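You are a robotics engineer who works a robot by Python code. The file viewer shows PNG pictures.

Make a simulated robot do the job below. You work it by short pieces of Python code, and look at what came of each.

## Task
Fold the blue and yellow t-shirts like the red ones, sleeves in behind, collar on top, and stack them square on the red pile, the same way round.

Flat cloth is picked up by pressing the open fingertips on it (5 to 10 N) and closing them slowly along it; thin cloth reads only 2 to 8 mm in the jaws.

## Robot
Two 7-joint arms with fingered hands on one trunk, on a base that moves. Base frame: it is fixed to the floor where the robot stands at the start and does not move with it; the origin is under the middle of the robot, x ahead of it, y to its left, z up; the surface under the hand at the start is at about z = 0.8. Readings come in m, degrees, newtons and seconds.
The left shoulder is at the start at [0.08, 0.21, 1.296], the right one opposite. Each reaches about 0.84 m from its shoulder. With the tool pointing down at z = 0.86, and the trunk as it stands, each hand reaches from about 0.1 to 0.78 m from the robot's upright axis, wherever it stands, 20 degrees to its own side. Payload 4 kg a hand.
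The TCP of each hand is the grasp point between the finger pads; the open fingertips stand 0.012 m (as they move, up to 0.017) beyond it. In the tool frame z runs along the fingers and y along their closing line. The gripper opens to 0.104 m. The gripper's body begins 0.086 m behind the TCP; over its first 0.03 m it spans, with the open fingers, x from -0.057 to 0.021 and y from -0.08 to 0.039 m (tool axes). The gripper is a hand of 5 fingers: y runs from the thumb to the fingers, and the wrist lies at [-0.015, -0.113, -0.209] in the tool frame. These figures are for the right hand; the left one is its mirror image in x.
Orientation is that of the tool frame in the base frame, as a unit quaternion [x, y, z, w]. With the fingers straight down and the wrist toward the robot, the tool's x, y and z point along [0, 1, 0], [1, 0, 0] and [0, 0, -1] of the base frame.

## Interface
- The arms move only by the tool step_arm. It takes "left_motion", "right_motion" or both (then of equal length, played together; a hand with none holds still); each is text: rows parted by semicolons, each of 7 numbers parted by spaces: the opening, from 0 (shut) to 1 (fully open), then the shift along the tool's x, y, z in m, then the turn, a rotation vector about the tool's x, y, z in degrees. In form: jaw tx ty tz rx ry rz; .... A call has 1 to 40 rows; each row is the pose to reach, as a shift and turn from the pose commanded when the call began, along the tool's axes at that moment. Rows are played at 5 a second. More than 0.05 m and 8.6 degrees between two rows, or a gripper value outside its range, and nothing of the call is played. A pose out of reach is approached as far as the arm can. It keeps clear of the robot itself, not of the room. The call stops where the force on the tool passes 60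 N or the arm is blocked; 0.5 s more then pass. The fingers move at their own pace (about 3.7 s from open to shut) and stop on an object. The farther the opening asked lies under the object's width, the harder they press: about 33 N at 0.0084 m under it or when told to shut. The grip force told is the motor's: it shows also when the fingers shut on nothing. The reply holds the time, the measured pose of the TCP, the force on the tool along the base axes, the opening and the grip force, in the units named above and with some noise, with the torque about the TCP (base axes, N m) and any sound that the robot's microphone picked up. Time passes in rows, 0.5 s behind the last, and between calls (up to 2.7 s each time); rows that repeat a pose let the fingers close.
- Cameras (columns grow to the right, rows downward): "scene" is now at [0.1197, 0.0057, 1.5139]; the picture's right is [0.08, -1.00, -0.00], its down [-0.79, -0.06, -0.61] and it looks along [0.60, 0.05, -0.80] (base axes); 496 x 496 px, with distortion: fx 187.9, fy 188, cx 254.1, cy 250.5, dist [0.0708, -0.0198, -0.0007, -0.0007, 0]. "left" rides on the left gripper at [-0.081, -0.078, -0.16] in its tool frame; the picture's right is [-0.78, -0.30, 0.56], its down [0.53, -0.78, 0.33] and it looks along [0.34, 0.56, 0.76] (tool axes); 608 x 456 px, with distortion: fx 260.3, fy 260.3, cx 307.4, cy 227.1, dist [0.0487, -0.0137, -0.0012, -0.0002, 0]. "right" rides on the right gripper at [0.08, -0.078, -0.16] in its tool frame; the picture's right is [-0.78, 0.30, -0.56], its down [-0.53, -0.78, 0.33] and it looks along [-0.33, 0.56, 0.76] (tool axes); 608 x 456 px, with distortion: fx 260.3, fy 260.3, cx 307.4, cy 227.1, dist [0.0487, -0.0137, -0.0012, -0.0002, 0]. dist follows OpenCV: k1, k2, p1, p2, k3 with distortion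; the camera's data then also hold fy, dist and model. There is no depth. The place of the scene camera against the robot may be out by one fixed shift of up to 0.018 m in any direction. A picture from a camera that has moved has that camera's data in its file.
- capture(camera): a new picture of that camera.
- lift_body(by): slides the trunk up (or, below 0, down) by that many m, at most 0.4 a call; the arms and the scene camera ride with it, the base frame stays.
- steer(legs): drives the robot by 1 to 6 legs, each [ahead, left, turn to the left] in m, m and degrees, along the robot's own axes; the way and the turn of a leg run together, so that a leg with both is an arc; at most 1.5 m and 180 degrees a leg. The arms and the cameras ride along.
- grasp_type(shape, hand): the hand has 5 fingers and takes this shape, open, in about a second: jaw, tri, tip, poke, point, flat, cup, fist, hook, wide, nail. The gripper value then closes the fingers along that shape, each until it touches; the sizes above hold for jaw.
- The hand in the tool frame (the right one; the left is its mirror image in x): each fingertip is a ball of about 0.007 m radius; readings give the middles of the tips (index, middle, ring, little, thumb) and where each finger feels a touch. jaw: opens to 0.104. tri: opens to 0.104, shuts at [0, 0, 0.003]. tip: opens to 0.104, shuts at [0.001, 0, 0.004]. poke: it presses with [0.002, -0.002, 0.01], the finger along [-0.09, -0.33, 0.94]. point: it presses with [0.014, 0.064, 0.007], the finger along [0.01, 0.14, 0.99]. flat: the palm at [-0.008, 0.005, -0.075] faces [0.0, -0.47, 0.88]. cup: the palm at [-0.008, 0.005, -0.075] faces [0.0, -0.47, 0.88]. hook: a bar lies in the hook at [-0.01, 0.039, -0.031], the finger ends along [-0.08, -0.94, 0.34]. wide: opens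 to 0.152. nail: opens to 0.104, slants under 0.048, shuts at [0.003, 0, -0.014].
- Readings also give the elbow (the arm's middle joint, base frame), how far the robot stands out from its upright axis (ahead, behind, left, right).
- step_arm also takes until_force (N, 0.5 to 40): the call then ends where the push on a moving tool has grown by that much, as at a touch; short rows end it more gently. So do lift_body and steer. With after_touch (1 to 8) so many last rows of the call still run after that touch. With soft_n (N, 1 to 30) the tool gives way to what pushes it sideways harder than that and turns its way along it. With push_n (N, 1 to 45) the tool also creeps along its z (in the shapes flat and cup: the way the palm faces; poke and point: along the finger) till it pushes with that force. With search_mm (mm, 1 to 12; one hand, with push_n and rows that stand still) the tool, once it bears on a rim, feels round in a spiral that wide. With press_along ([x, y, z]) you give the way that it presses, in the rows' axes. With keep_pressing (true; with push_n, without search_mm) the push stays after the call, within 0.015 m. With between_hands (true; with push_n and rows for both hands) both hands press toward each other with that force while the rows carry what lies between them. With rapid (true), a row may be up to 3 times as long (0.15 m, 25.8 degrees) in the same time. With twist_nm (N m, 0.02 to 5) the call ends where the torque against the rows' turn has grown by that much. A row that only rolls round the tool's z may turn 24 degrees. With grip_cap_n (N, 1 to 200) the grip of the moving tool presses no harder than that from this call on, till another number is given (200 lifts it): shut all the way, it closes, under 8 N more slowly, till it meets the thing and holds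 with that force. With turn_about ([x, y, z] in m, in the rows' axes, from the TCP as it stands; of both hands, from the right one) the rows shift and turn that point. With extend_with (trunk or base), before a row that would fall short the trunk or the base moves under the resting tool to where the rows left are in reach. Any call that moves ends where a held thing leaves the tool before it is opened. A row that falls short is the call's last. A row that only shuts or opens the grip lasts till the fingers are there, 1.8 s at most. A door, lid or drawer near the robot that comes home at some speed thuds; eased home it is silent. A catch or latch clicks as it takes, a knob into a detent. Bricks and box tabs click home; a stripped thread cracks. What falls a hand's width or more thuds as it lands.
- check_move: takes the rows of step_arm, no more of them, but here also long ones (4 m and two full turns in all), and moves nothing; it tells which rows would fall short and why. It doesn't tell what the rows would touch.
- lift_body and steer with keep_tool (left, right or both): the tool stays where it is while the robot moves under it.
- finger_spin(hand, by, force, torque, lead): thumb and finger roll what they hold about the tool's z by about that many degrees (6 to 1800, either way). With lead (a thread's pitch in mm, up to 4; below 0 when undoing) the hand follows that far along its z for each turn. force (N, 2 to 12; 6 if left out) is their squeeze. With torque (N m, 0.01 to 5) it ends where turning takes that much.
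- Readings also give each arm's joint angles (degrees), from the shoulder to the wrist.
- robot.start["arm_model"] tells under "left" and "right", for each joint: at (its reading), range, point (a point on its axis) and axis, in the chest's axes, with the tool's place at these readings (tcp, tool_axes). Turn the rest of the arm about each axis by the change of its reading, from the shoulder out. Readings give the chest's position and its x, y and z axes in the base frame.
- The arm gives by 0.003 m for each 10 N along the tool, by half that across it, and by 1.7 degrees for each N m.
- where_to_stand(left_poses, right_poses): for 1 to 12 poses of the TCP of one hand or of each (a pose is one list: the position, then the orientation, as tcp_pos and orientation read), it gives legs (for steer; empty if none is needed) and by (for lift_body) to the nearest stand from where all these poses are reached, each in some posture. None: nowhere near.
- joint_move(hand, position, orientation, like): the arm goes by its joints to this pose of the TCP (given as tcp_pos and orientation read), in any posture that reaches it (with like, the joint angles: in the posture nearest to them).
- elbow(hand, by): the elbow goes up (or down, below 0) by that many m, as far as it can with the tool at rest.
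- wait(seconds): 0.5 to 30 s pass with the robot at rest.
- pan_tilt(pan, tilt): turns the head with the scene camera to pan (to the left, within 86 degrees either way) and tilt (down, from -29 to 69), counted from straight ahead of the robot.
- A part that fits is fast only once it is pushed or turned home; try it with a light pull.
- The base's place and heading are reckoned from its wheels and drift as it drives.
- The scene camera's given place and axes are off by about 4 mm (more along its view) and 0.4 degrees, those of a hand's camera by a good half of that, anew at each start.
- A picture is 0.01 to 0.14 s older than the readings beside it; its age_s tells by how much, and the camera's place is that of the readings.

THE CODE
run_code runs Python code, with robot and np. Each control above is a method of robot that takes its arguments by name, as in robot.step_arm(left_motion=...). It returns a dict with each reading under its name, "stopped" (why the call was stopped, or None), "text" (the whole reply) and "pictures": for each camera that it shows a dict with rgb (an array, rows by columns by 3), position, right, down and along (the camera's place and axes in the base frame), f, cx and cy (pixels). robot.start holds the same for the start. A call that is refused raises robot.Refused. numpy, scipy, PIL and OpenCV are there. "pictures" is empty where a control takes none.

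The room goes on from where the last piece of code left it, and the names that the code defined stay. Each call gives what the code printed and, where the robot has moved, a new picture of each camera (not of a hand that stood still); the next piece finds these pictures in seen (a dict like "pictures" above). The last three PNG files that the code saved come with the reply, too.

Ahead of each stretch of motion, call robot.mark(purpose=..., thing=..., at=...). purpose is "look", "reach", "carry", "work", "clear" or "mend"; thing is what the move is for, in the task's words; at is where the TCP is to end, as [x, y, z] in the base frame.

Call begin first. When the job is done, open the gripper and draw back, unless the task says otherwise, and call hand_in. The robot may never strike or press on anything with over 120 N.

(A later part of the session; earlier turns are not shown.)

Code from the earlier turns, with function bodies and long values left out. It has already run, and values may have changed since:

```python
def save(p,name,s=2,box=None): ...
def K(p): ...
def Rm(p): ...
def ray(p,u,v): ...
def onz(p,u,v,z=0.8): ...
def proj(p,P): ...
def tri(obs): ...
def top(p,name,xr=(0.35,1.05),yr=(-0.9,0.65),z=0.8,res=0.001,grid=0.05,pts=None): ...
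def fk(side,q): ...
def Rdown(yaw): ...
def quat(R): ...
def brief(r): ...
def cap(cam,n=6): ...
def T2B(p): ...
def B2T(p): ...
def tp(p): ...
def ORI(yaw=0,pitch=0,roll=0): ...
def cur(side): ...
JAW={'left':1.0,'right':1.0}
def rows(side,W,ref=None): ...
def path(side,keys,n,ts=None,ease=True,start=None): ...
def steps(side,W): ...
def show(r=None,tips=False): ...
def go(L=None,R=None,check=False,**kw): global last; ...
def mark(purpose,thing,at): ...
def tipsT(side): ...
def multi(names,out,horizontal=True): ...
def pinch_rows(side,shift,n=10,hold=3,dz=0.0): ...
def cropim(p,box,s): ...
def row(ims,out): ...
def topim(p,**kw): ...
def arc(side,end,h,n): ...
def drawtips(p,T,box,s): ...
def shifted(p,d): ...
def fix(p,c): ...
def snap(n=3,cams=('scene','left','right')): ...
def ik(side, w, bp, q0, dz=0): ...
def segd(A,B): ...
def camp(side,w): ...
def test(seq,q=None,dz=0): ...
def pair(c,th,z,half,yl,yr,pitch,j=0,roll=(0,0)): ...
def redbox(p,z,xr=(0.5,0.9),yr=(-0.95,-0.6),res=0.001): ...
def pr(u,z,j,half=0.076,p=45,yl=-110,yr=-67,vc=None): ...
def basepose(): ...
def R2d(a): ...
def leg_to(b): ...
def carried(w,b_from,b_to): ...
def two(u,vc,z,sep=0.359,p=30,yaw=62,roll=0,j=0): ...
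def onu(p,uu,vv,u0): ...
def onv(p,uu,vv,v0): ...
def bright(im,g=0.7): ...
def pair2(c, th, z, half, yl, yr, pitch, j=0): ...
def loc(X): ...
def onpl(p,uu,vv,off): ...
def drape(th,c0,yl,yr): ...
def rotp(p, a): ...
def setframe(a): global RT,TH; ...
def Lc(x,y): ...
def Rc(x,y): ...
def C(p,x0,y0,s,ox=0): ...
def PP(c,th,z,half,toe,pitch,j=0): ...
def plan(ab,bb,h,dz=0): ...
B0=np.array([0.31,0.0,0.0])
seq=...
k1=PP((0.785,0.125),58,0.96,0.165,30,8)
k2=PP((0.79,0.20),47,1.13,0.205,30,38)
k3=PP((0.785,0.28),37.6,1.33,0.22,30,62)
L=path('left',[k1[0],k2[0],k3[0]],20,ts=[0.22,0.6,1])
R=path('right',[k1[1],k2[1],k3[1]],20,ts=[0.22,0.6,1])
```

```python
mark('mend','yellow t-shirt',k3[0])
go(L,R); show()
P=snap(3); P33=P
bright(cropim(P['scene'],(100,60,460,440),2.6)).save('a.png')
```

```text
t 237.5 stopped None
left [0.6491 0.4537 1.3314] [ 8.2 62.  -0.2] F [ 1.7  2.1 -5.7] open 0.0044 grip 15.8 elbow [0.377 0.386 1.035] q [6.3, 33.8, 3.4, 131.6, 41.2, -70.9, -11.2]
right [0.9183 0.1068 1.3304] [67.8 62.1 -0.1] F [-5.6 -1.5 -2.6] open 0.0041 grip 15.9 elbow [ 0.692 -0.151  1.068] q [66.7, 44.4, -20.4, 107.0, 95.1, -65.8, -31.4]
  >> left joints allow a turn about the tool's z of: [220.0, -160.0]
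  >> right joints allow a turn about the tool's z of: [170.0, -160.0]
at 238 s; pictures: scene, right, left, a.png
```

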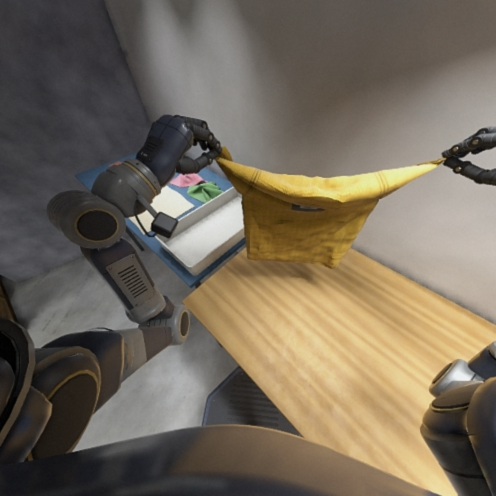

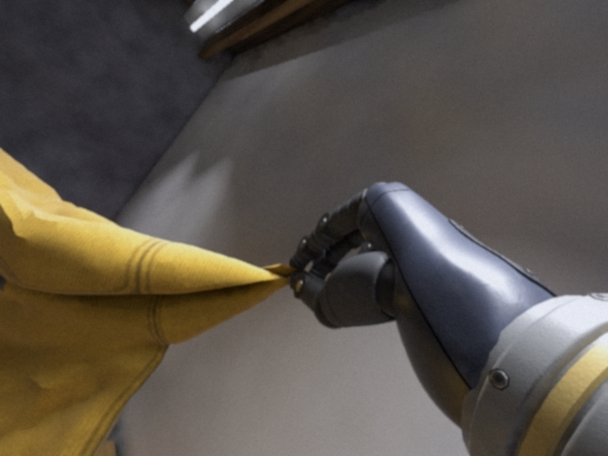

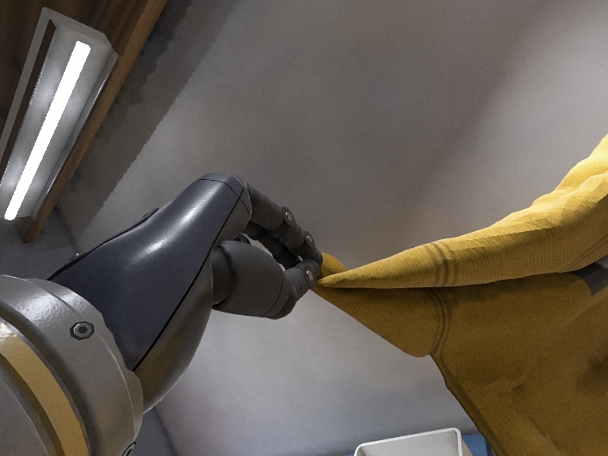

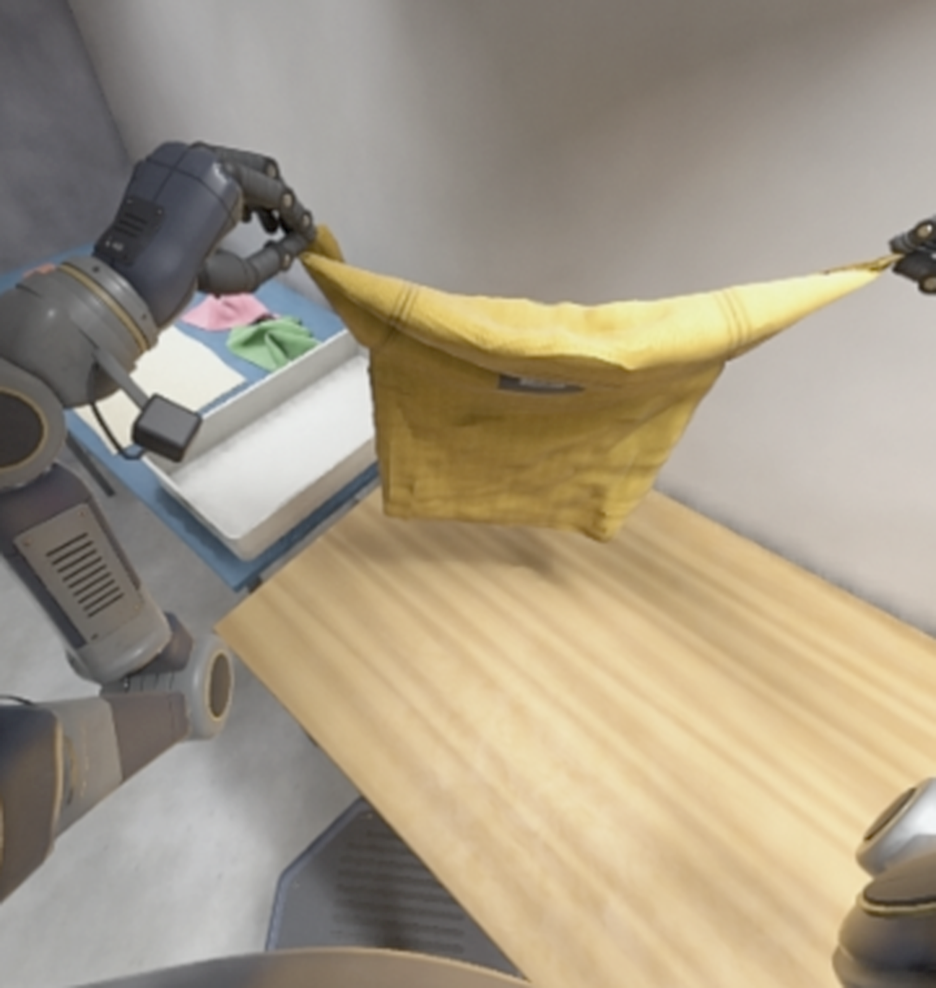

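```python
P=snap(6); P33=P
bright(cropim(P['scene'],(200,130,460,280),5.5),0.7).save('a.png')
row([bright(cropim(P['left'],(300,120,608,456),2.6),0.5),bright(cropim(P['right'],(0,120,308,456),2.6),0.5)],'b.png')
```

```text
at 238 s; pictures: a.png, b.png
```

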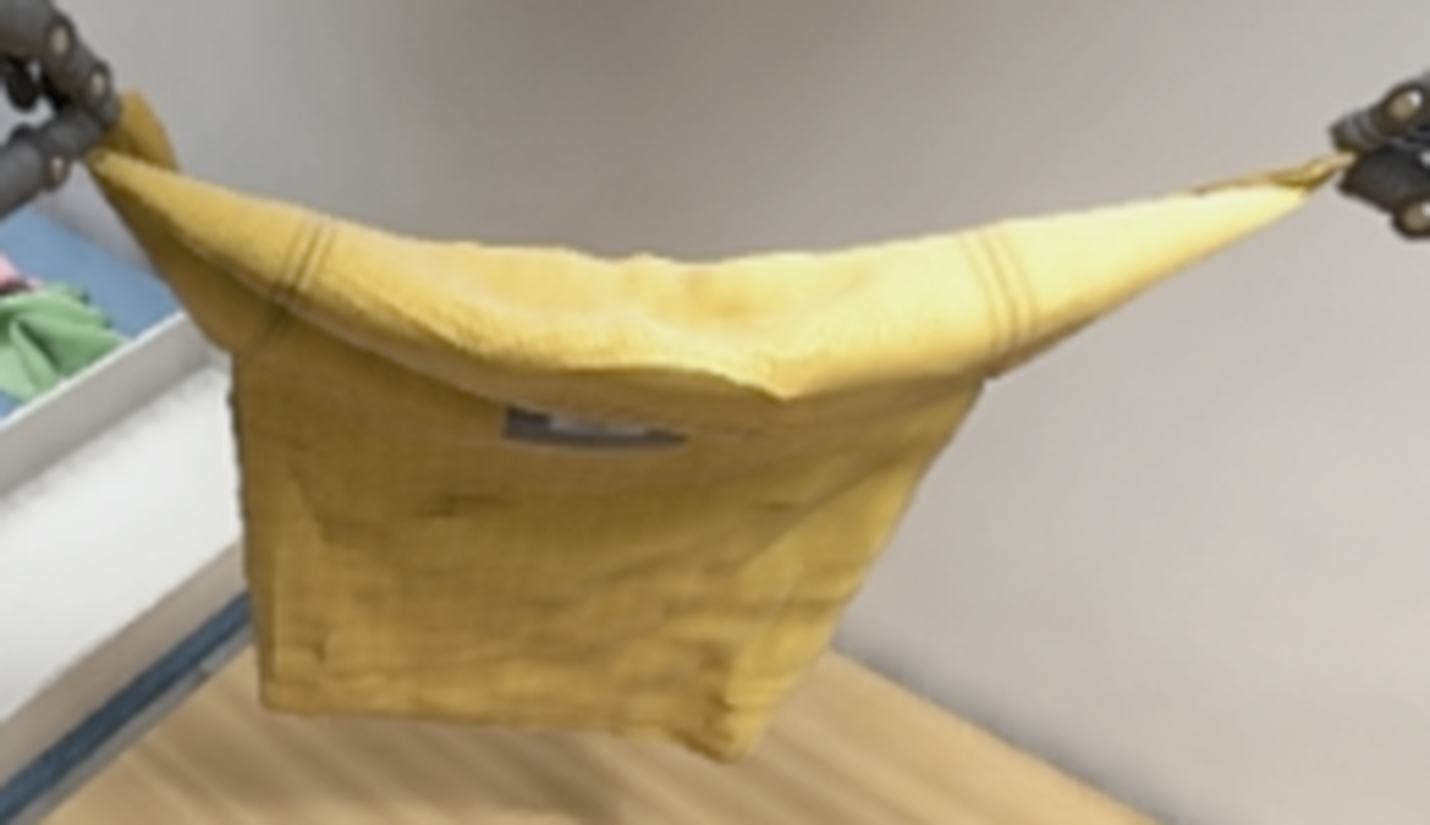

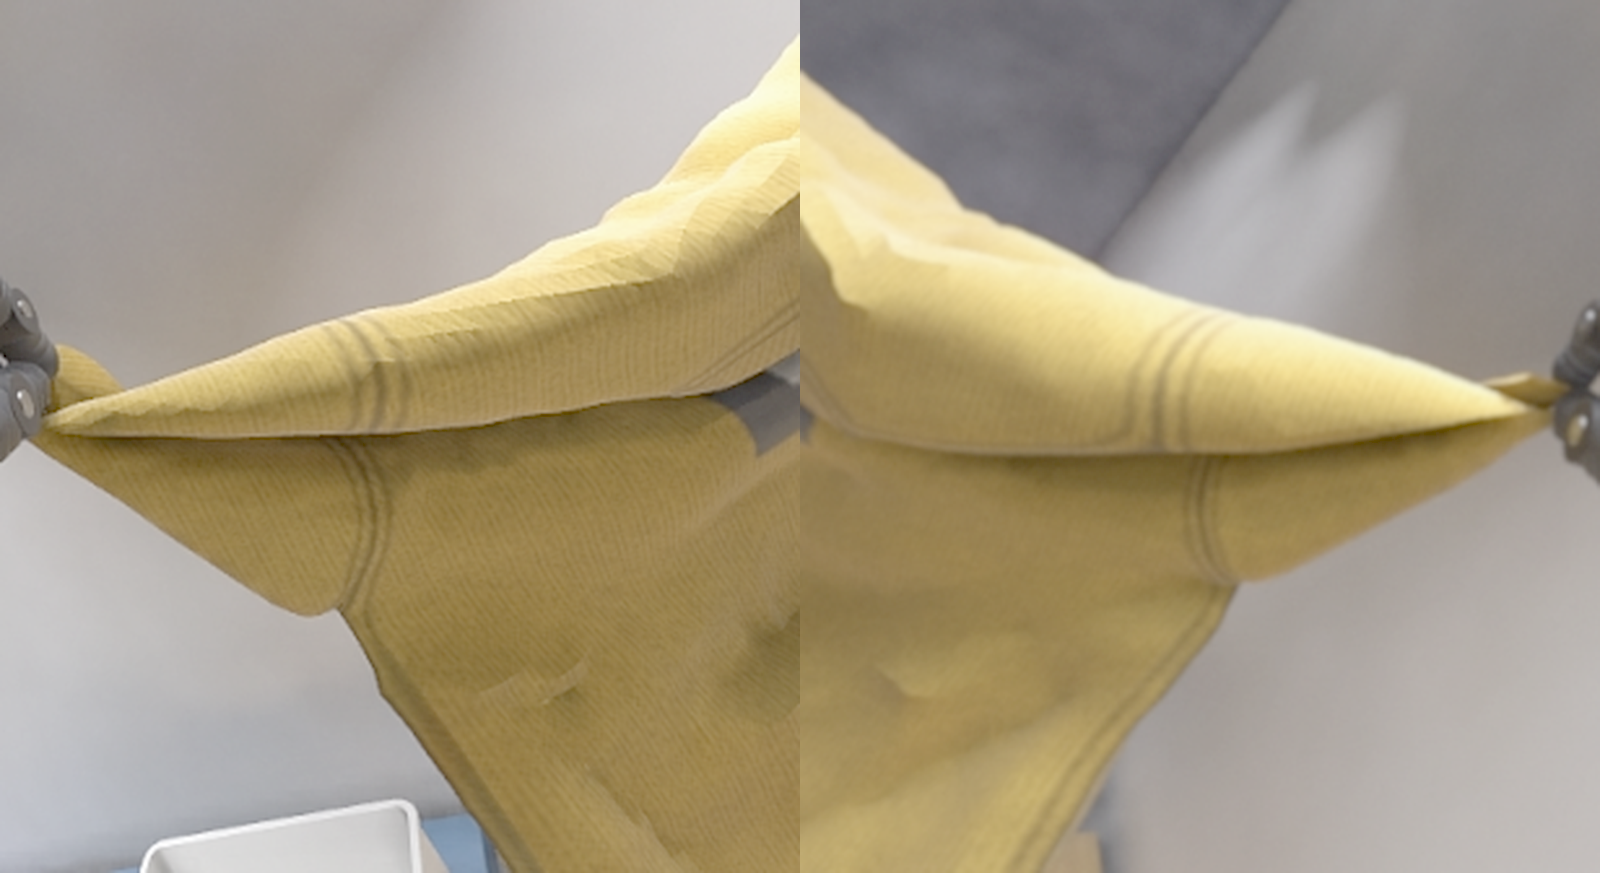

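```python
B0=np.array([0.27,0.0,0.0]); leg=leg_to(B0); print(leg)
mark('carry','yellow t-shirt',carried(cur('left'),basepose(),B0))
last=robot.steer(legs=[leg]); show(); print(basepose())
P=snap(3); P34=P
bright(cropim(P['scene'],(0,0,496,496),2)).save('a.png')
```

```text
[-0.08485344887515649, -0.043613901113518955, -37.599999999999994]
t 240.8 stopped None
left [0.7538 0.1146 1.3303] [-29.3  61.9  -0.1] F [ 3.5 -1.7 -6.1] open 0.0044 grip 16.2 elbow [0.495 0.226 1.035] q [6.3, 33.6, 3.4, 131.4, 41.3, -70.6, -11.4]
right [ 0.7562 -0.3246  1.3305] [30.5 62.1 -0.1] F [-5.1  0.2 -2.5] open 0.0011 grip 16.1 elbow [ 0.419 -0.393  1.069] q [66.6, 44.5, -20.5, 106.9, 95.1, -65.7, -31.4]
[0.26877354 0.00074342 0.1       ]
at 242 s; pictures: scene, right, left, a.png
```

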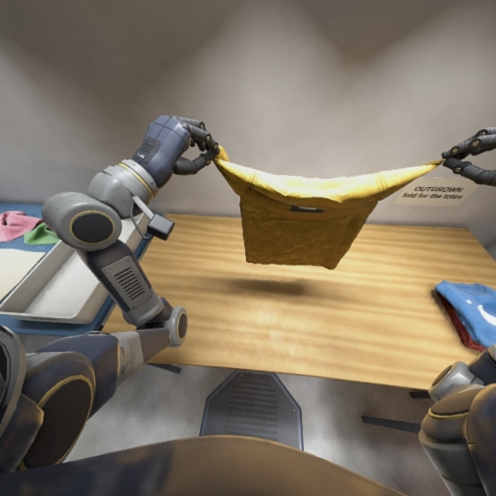

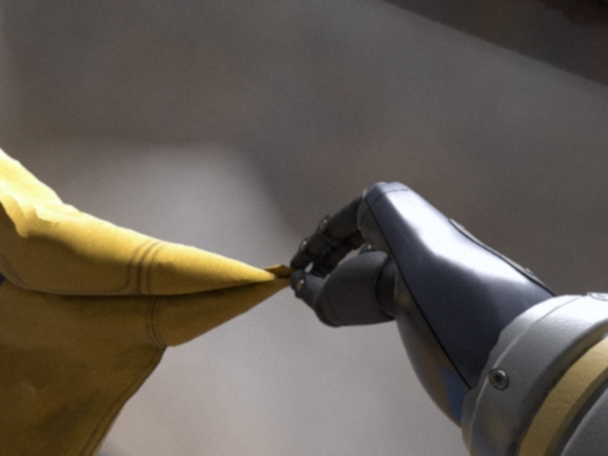

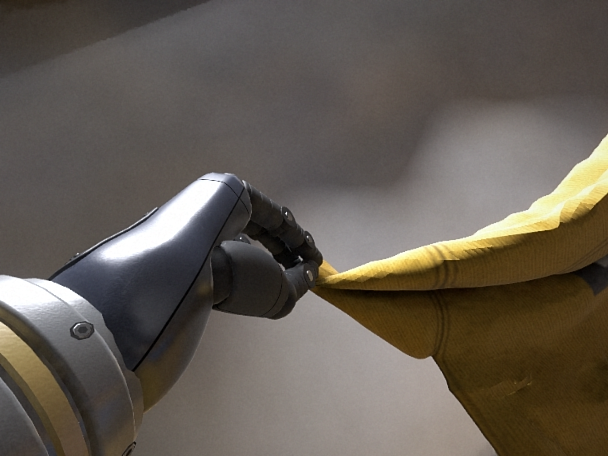

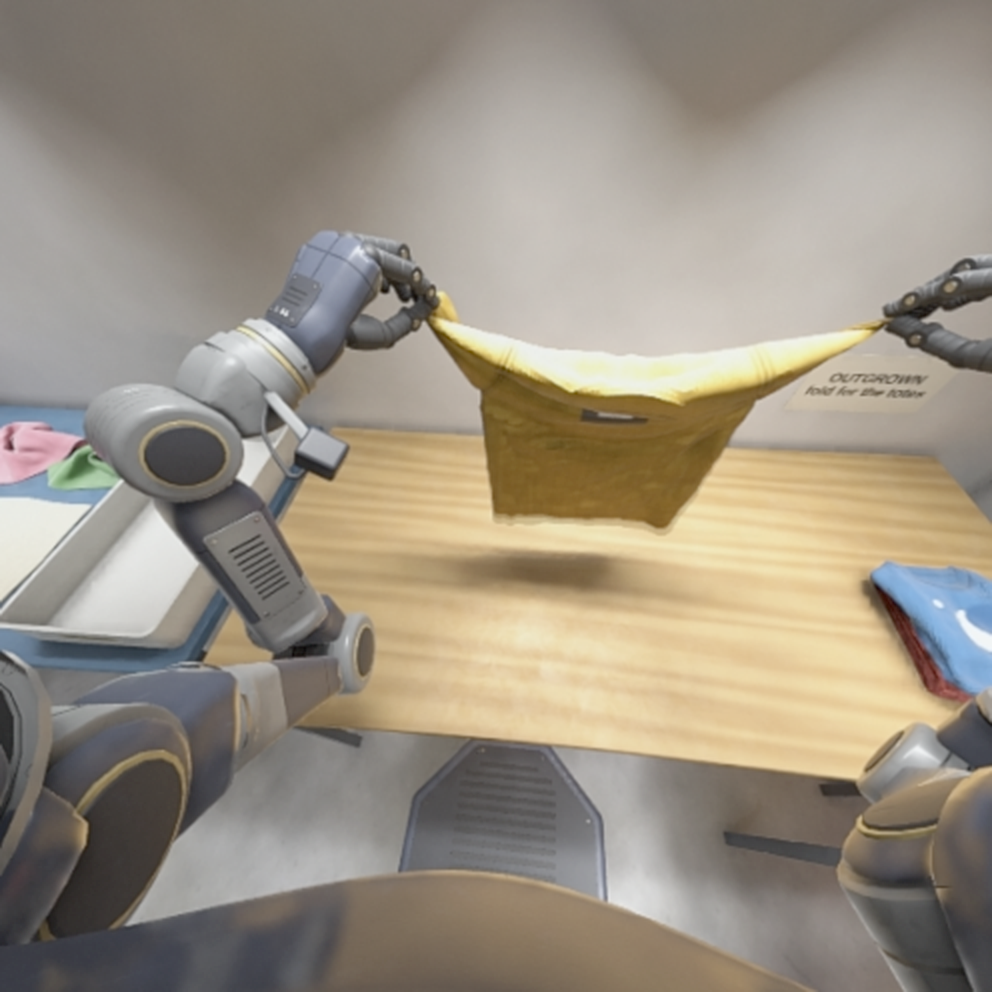

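```python
ks=[PP((0.86,-0.03),0,1.30,0.214,30,62),PP((0.90,0),0,1.235,0.214,30,60),PP((0.86,0),0,1.18,0.214,32,56),PP((0.69,0),0,1.04,0.216,40,45),PP((0.50,0),0,0.94,0.22,50,38)]
ts=[0.2,0.32,0.42,0.7,1]
L=path('left',[k[0] for k in ks],24,ts=ts); R=path('right',[k[1] for k in ks],24,ts=ts)
print(steps('left',L),steps('right',R))
t=robot.check_move(left_motion=rows('left',L),right_motion=rows('right',R))['text']; print(t[:400])
if t.startswith('every row'):
    mark('mend','yellow t-shirt',ks[-1][0])
    go(L,R); show()
    P=snap(3); P35=P
    row([bright(cropim(P['left'],(0,0,608,456),1.4)),bright(cropim(P['right'],(0,0,608,456),1.4))],'b.png')
    bright(topim(P['scene'],xr=(0.40,1.05),yr=(-0.35,0.35),z=0.81,res=0.0008)).save('a.png')
```

```text
(np.float64(0.043484397964266945), np.float64(2.726552211613344)) (np.float64(0.043484397964266945), np.float64(2.726552211613344))
every row is in reach
left fingertips at the last pose, as now bent (base frame): [[0.479, 0.253, 0.942], [0.491, 0.266, 0.943], [0.5, 0.28, 0.942], [0.506, 0.296, 0.953], [0.477, 0.263, 0.942]]
right fingertips at the last pose, as now bent (base frame): [[0.52, -0.162, 0.943], [0.529, -0.177, 0.941], [0.541, -0.189, 0.941], [0.551, -0.202, 0.953], [0.517, -0.175, 0.938]]
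t 248.3 stopped stopped in row 22 (left hand): the held thing left the tool; the commanded pose is now the measured one
left [0.5454 0.2187 0.9596] [-47.6  39.5  -0. ] F [ 4.1  0.8 -4.8] open 0.0 grip 2.8 elbow [0.249 0.137 1.021] q [32.8, -20.3, 27.7, 109.9, 85.6, -106.5, -92.3]
right [ 0.5466 -0.2178  0.96  ] [47.4 39.3 -0. ] F [-2.7 -0.6 -2.2] open 0.0011 grip 15.9 elbow [ 0.293 -0.114  1.016] q [59.2, -17.7, 9.3, 110.2, 78.9, -115.0, -93.6]
  >> left joints allow a turn about the tool's z of: [170.0, -10.0]
  >> right joints allow a turn about the tool's z of: [180.0, -170.0]
  >> stopped in row 22 (left hand): the held thing left the tool; the commanded pose is now the measured one
at 249 s; pictures: scene, right, left, b.png, a.png
```

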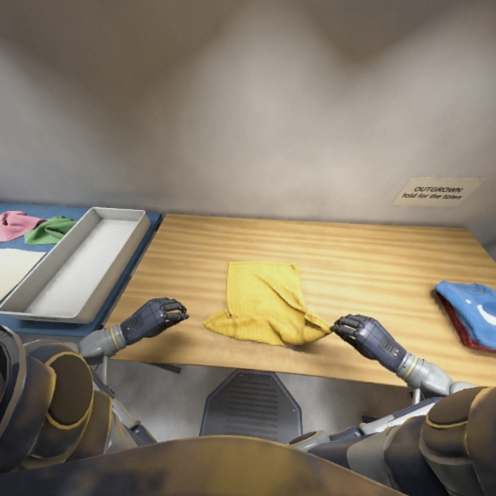

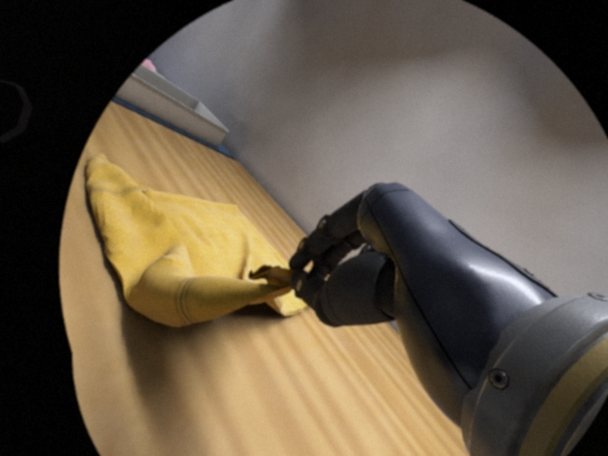

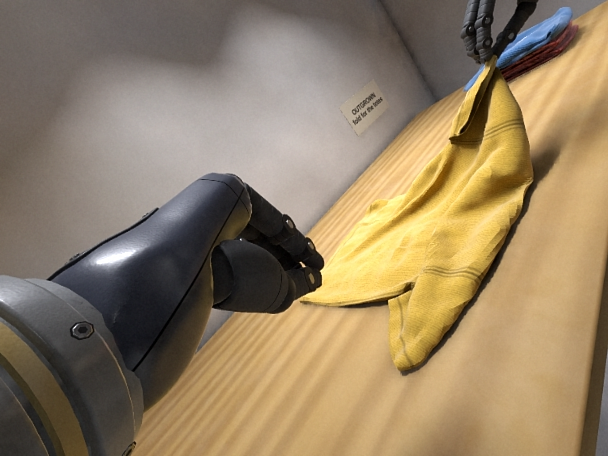

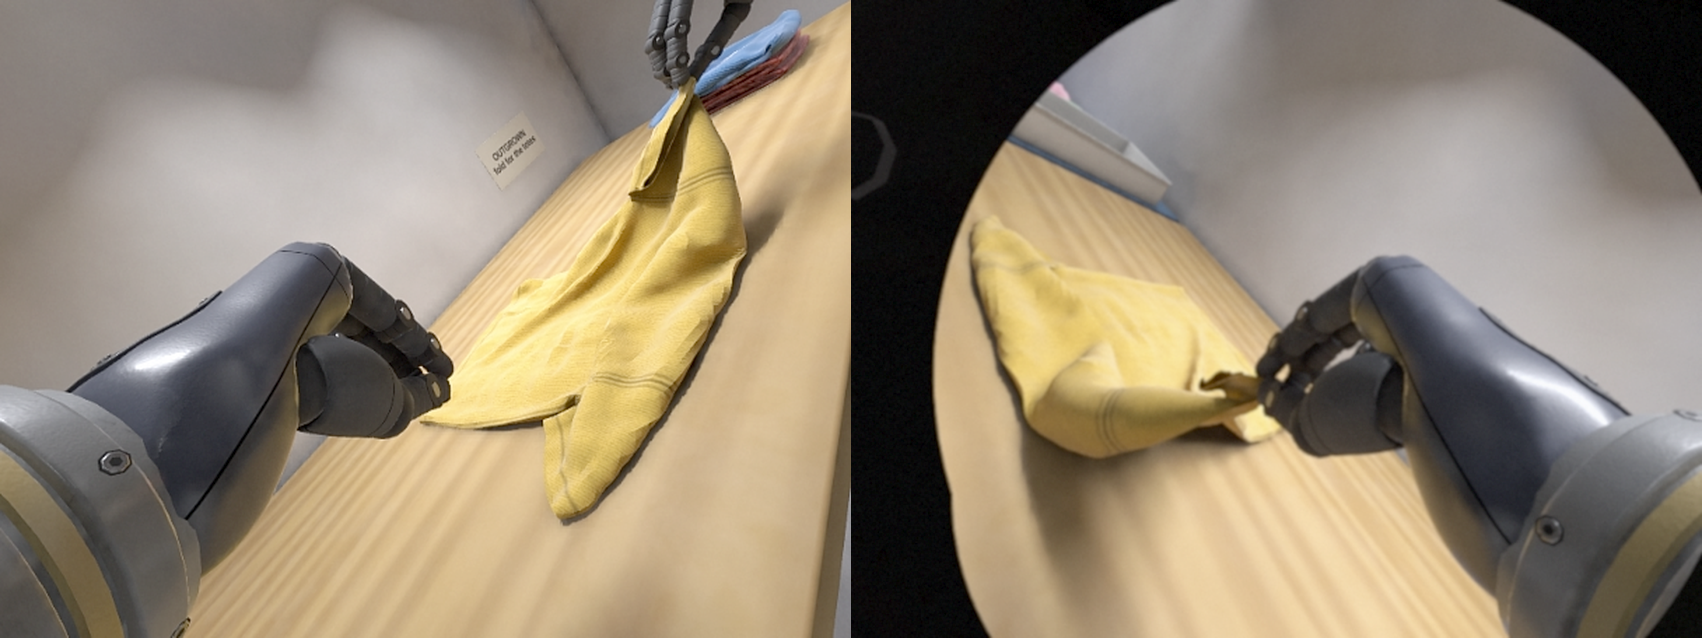

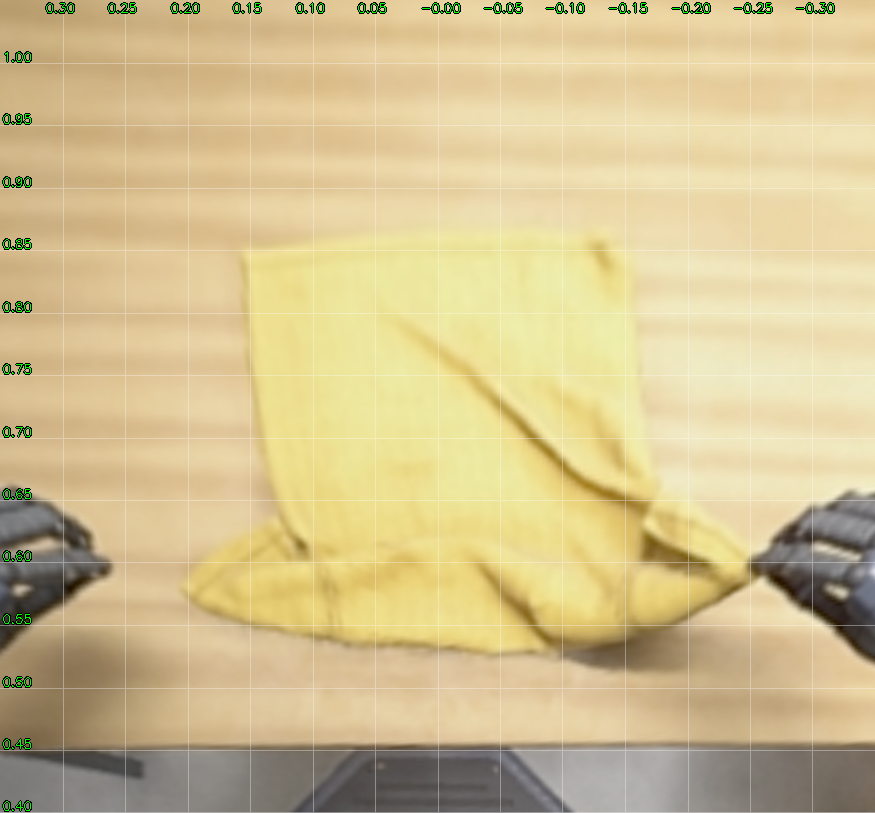

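```python
JAW['left']=0.0
row([bright(topim(P['left'],xr=(0.5,0.72),yr=(0.0,0.26),z=0.808,res=0.0004)),bright(topim(P['scene'],xr=(0.5,0.72),yr=(0.0,0.26),z=0.808,res=0.0004))],'a.png')
gl=[0.582,0.174,0.816,-38,0,0,0.55]
L=path('left',[[0.575,0.185,0.87,-40,12,0,0.55],gl],10)
print(steps('left',L)); print(robot.check_move(left_motion=rows('left',L))['text'][:300])
```

```text
(np.float64(0.019705353098716454), np.float64(5.264964020845898))
every row is in reach
left fingertips at the last pose, as now bent (base frame): [[0.565, 0.218, 0.811], [0.573, 0.233, 0.812], [0.582, 0.247, 0.815], [0.591, 0.259, 0.828], [0.561, 0.228, 0.813]]
at 249 s; pictures: scene, a.png
```

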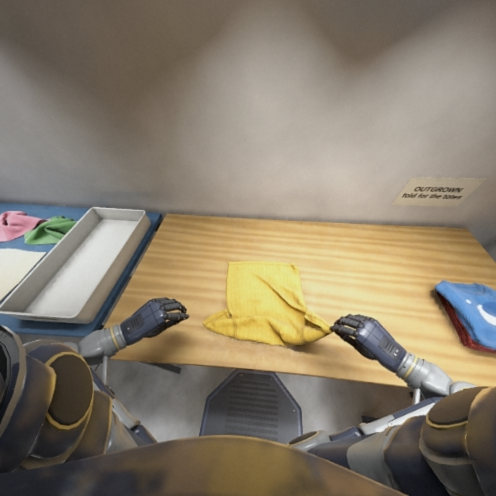

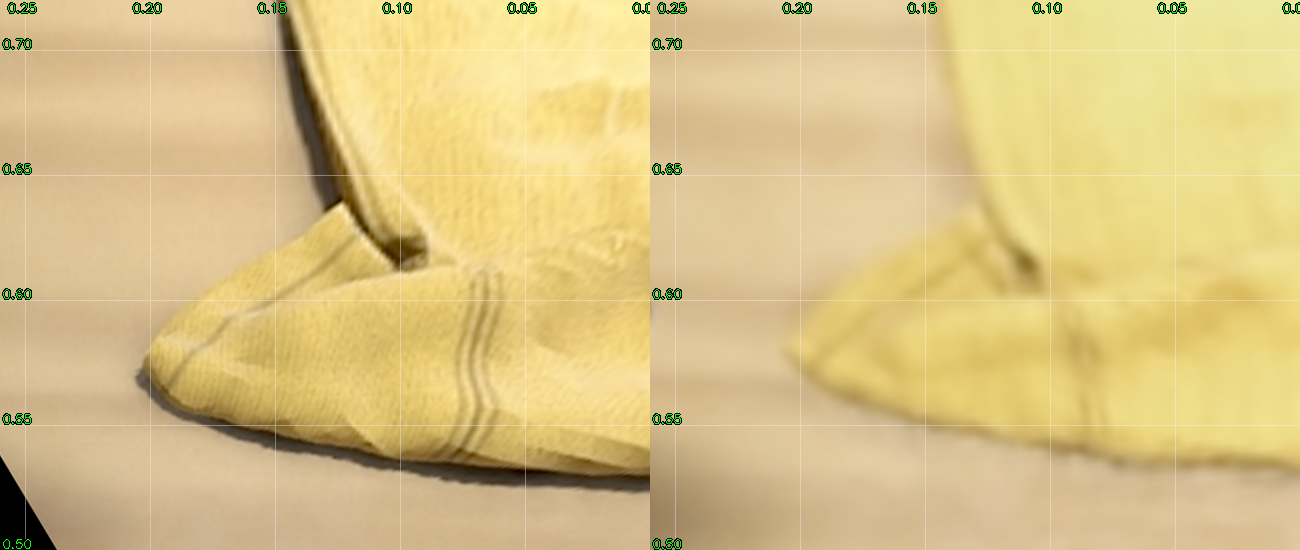

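```python
gl=[0.579,0.170,0.816,-32,0,0,0.65]
L=path('left',[[0.575,0.18,0.87,-36,12,0,0.65],gl],10)
mark('mend','yellow t-shirt left cuff',gl)
go(L)
c=cur('left'); W=[c.copy() for _ in range(4)]+pinch_rows('left',(0,0),n=10,hold=3)
go(np.array(W),push_n=6,grip_cap_n=16); show()
c=cur('left')
L=path('left',[[0.574,0.175,0.85,-34,3,0,0],[0.546,0.19,0.955,-47,20,0,0]],8)
go(L); show()
P=snap(3); P36=P
row([bright(cropim(P['left'],(0,0,608,456),1.4)),bright(cropim(P['right'],(0,0,608,456),1.4))],'b.png')
bright(topim(P['scene'],xr=(0.40,1.05),yr=(-0.35,0.35),z=0.81,res=0.0008)).save('a.png')
```

```text
t 257.0 stopped None
left [0.5799 0.1697 0.8118] [-32.1   0.6   0.2] F [2.4 0.3 6.5] open 0.0159 grip 16.0 elbow [0.197 0.176 1.037] q [12.8, -26.7, 0.1, 109.7, 30.5, -58.3, -55.8]
right [ 0.5462 -0.2183  0.9602] [47.4 39.3 -0. ] F [-3.2 -1.6 -1.7] open 0.0011 grip 15.9 elbow [ 0.294 -0.114  1.016] q [59.3, -17.6, 9.2, 110.3, 78.9, -115.0, -93.5]
  >> left_mean force: [1.49, -0.3, 5.28]
  >> right_mean force: [-3.13, -1.91, -1.88]
  >> left joints allow a turn about the tool's z of: [90.0, -20.0]
t 259.7 stopped None
left [0.5466 0.189  0.9516] [-46.6  19.2  -0.1] F [ 2.2 -0.2 -2. ] open 0.0129 grip 16.0 elbow [0.195 0.162 1.04 ] q [14.3, -28.1, 25.6, 126.2, 67.3, -89.1, -76.9]
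right [ 0.5463 -0.2181  0.9602] [47.4 39.3 -0. ] F [-3.1 -1.4 -1.6] open 0.0011 grip 16.3 elbow [ 0.294 -0.114  1.016] q [59.3, -17.6, 9.2, 110.3, 78.9, -115.0, -93.5]
  >> left joints allow a turn about the tool's z of: [40.0, -10.0]
at 260 s; pictures: scene, left, b.png, a.png
```

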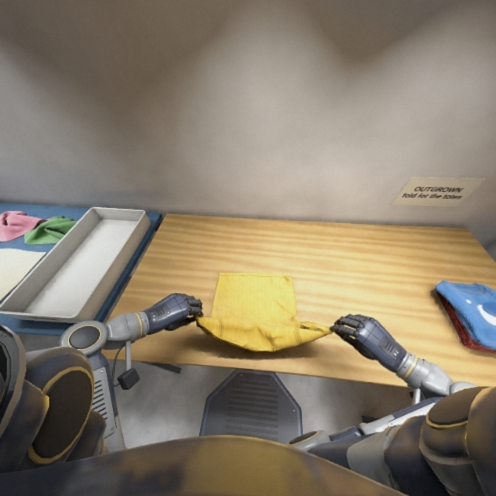

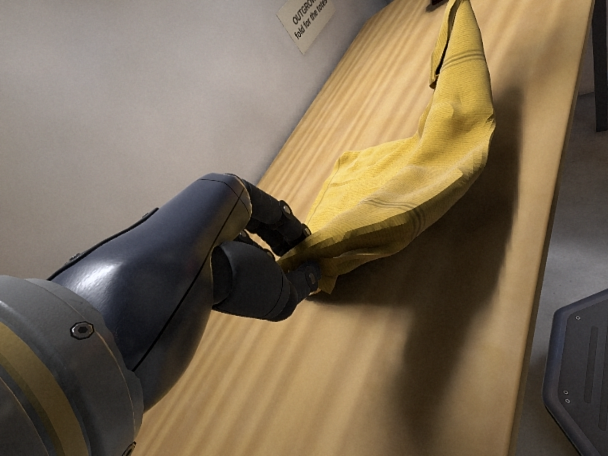

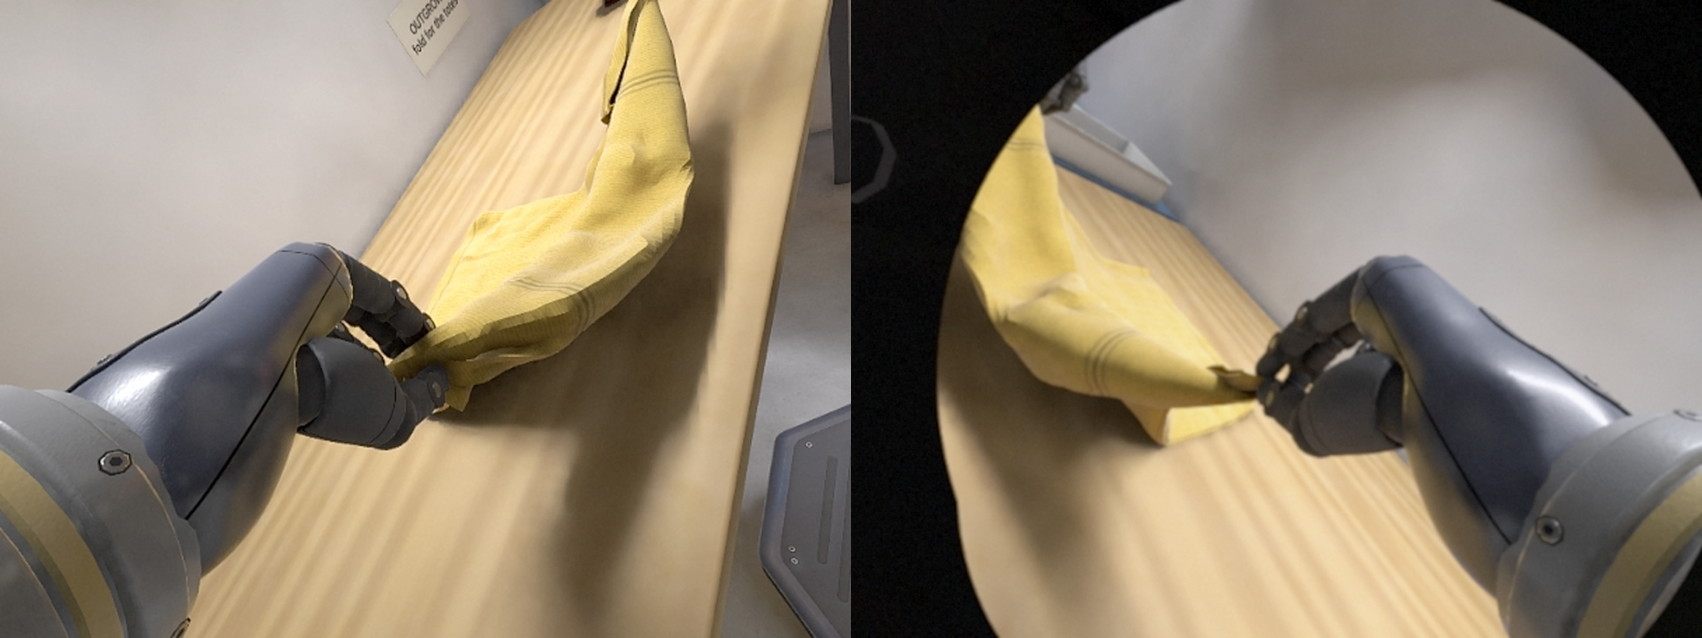

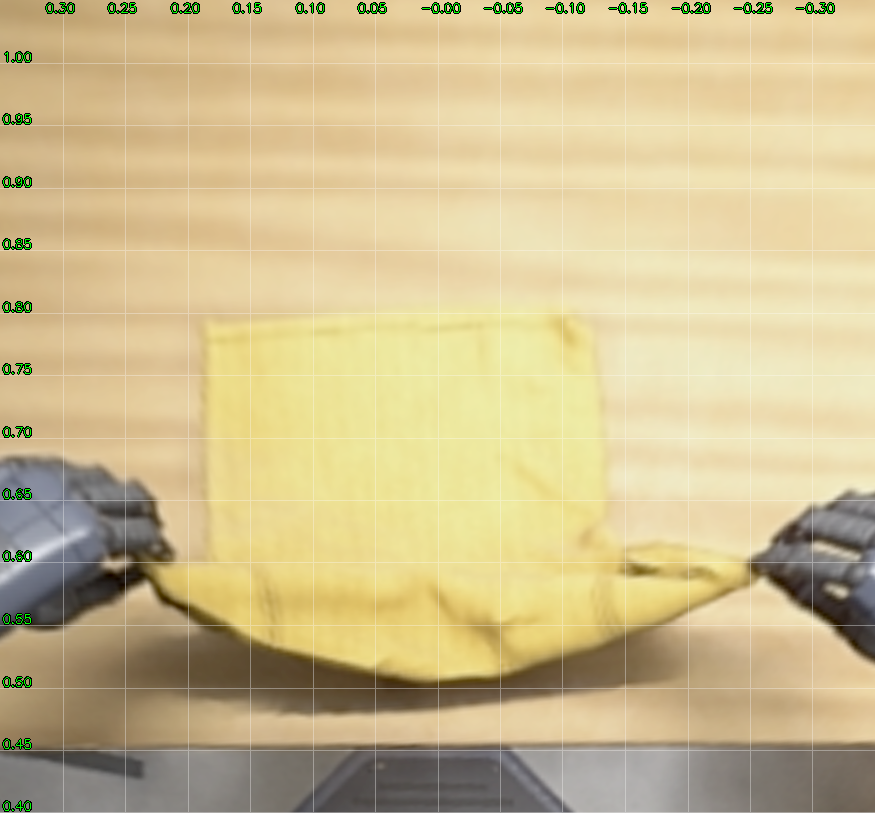

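```python
kl=[[0.47,0.195,0.955,-55,20,0,0],[0.415,0.195,0.94,-60,20,0,0],[0.415,0.195,0.88,-60,15,0,0],[0.465,0.195,0.825,-55,10,0,0]]
kr=[[0.47,-0.215,0.955,55,28,0,0],[0.415,-0.215,0.94,60,22,0,0],[0.415,-0.215,0.88,60,15,0,0],[0.465,-0.215,0.825,55,10,0,0]]
L=path('left',kl,14); R=path('right',kr,14)
print(robot.check_move(left_motion=rows('left',L),right_motion=rows('right',R))['text'][:900])
row([bright(cropim(P['left'],(260,0,560,330),3))],'a.png')
```

```text
every row is in reach
left fingertips at the last pose, as now bent (base frame): [[0.45, 0.22, 0.825], [0.463, 0.231, 0.825], [0.474, 0.246, 0.828], [0.485, 0.256, 0.84], [0.443, 0.236, 0.827]]
right fingertips at the last pose, as now bent (base frame): [[0.484, -0.16, 0.821], [0.495, -0.175, 0.823], [0.508, -0.185, 0.825], [0.521, -0.193, 0.837], [0.482, -0.173, 0.823]]
at 260 s; pictures: scene, a.png
```

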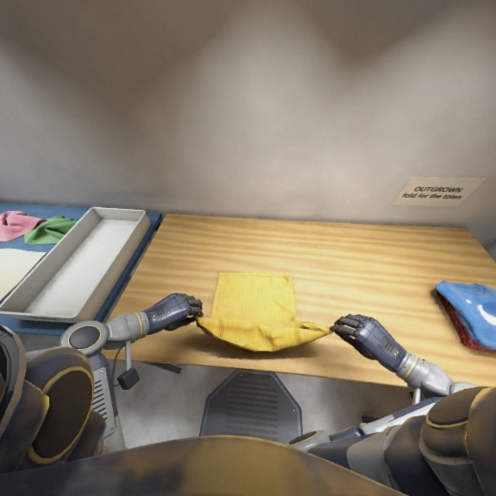

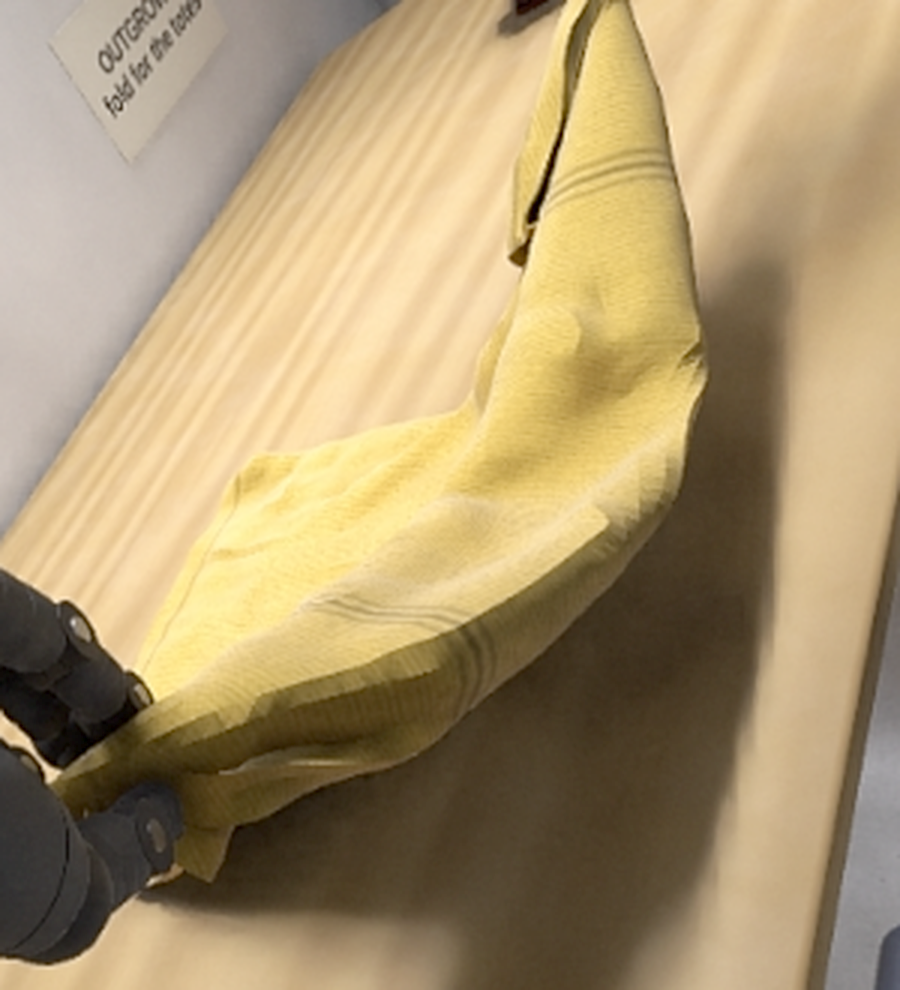

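```python
kl=[[0.47,0.195,0.955,-54,20,0,0],[0.405,0.195,0.94,-60,20,0,0],[0.395,0.195,0.875,-60,15,0,0]]
kr=[[0.47,-0.215,0.955,54,28,0,0],[0.405,-0.215,0.94,60,22,0,0],[0.395,-0.215,0.875,60,15,0,0]]
L=path('left',kl,12); R=path('right',kr,12)
t=robot.check_move(left_motion=rows('left',L),right_motion=rows('right',R))['text']; print(t[:500])
if t.startswith('every row'):
    mark('mend','yellow t-shirt collar',kl[-1])
    go(L,R); show()
    P=snap(3); P37=P
    row([bright(cropim(P['left'],(0,0,608,456),1.4)),bright(cropim(P['right'],(0,0,608,456),1.4))],'b.png')
    bright(topim(P['scene'],xr=(0.30,0.95),yr=(-0.35,0.35),z=0.81,res=0.0008)).save('a.png')
```

```text
every row is in reach
left fingertips at the last pose, as now bent (base frame): [[0.379, 0.214, 0.876], [0.393, 0.224, 0.877], [0.405, 0.238, 0.879], [0.416, 0.248, 0.89], [0.373, 0.23, 0.876]]
right fingertips at the last pose, as now bent (base frame): [[0.413, -0.166, 0.872], [0.425, -0.18, 0.873], [0.439, -0.189, 0.875], [0.452, -0.196, 0.887], [0.412, -0.179, 0.873]]
t 265.0 stopped None
left [0.3949 0.1952 0.8759] [-60.1  15.3  -0.4] F [ 2.4 -0.6 -2.1] open 0.0129 grip 16.2 elbow [0.117 0.142 1.114] q [13.8, -49.3, 34.5, 115.9, 76.0, -92.6, -112.3]
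right [ 0.3949 -0.2159  0.8749] [59.9 15.   0.2] F [-0.4  0.9 -1.5] open 0.0011 grip 16.1 elbow [ 0.117 -0.159  1.11 ] q [9.5, -48.5, 39.5, 113.7, 78.7, -93.2, -111.9]
  >> left joints allow a turn about the tool's z of: [210.0, 0.0]
  >> right joints allow a turn about the tool's z of: [10.0, -220.0]
at 265 s; pictures: scene, right, left, b.png, a.png
```

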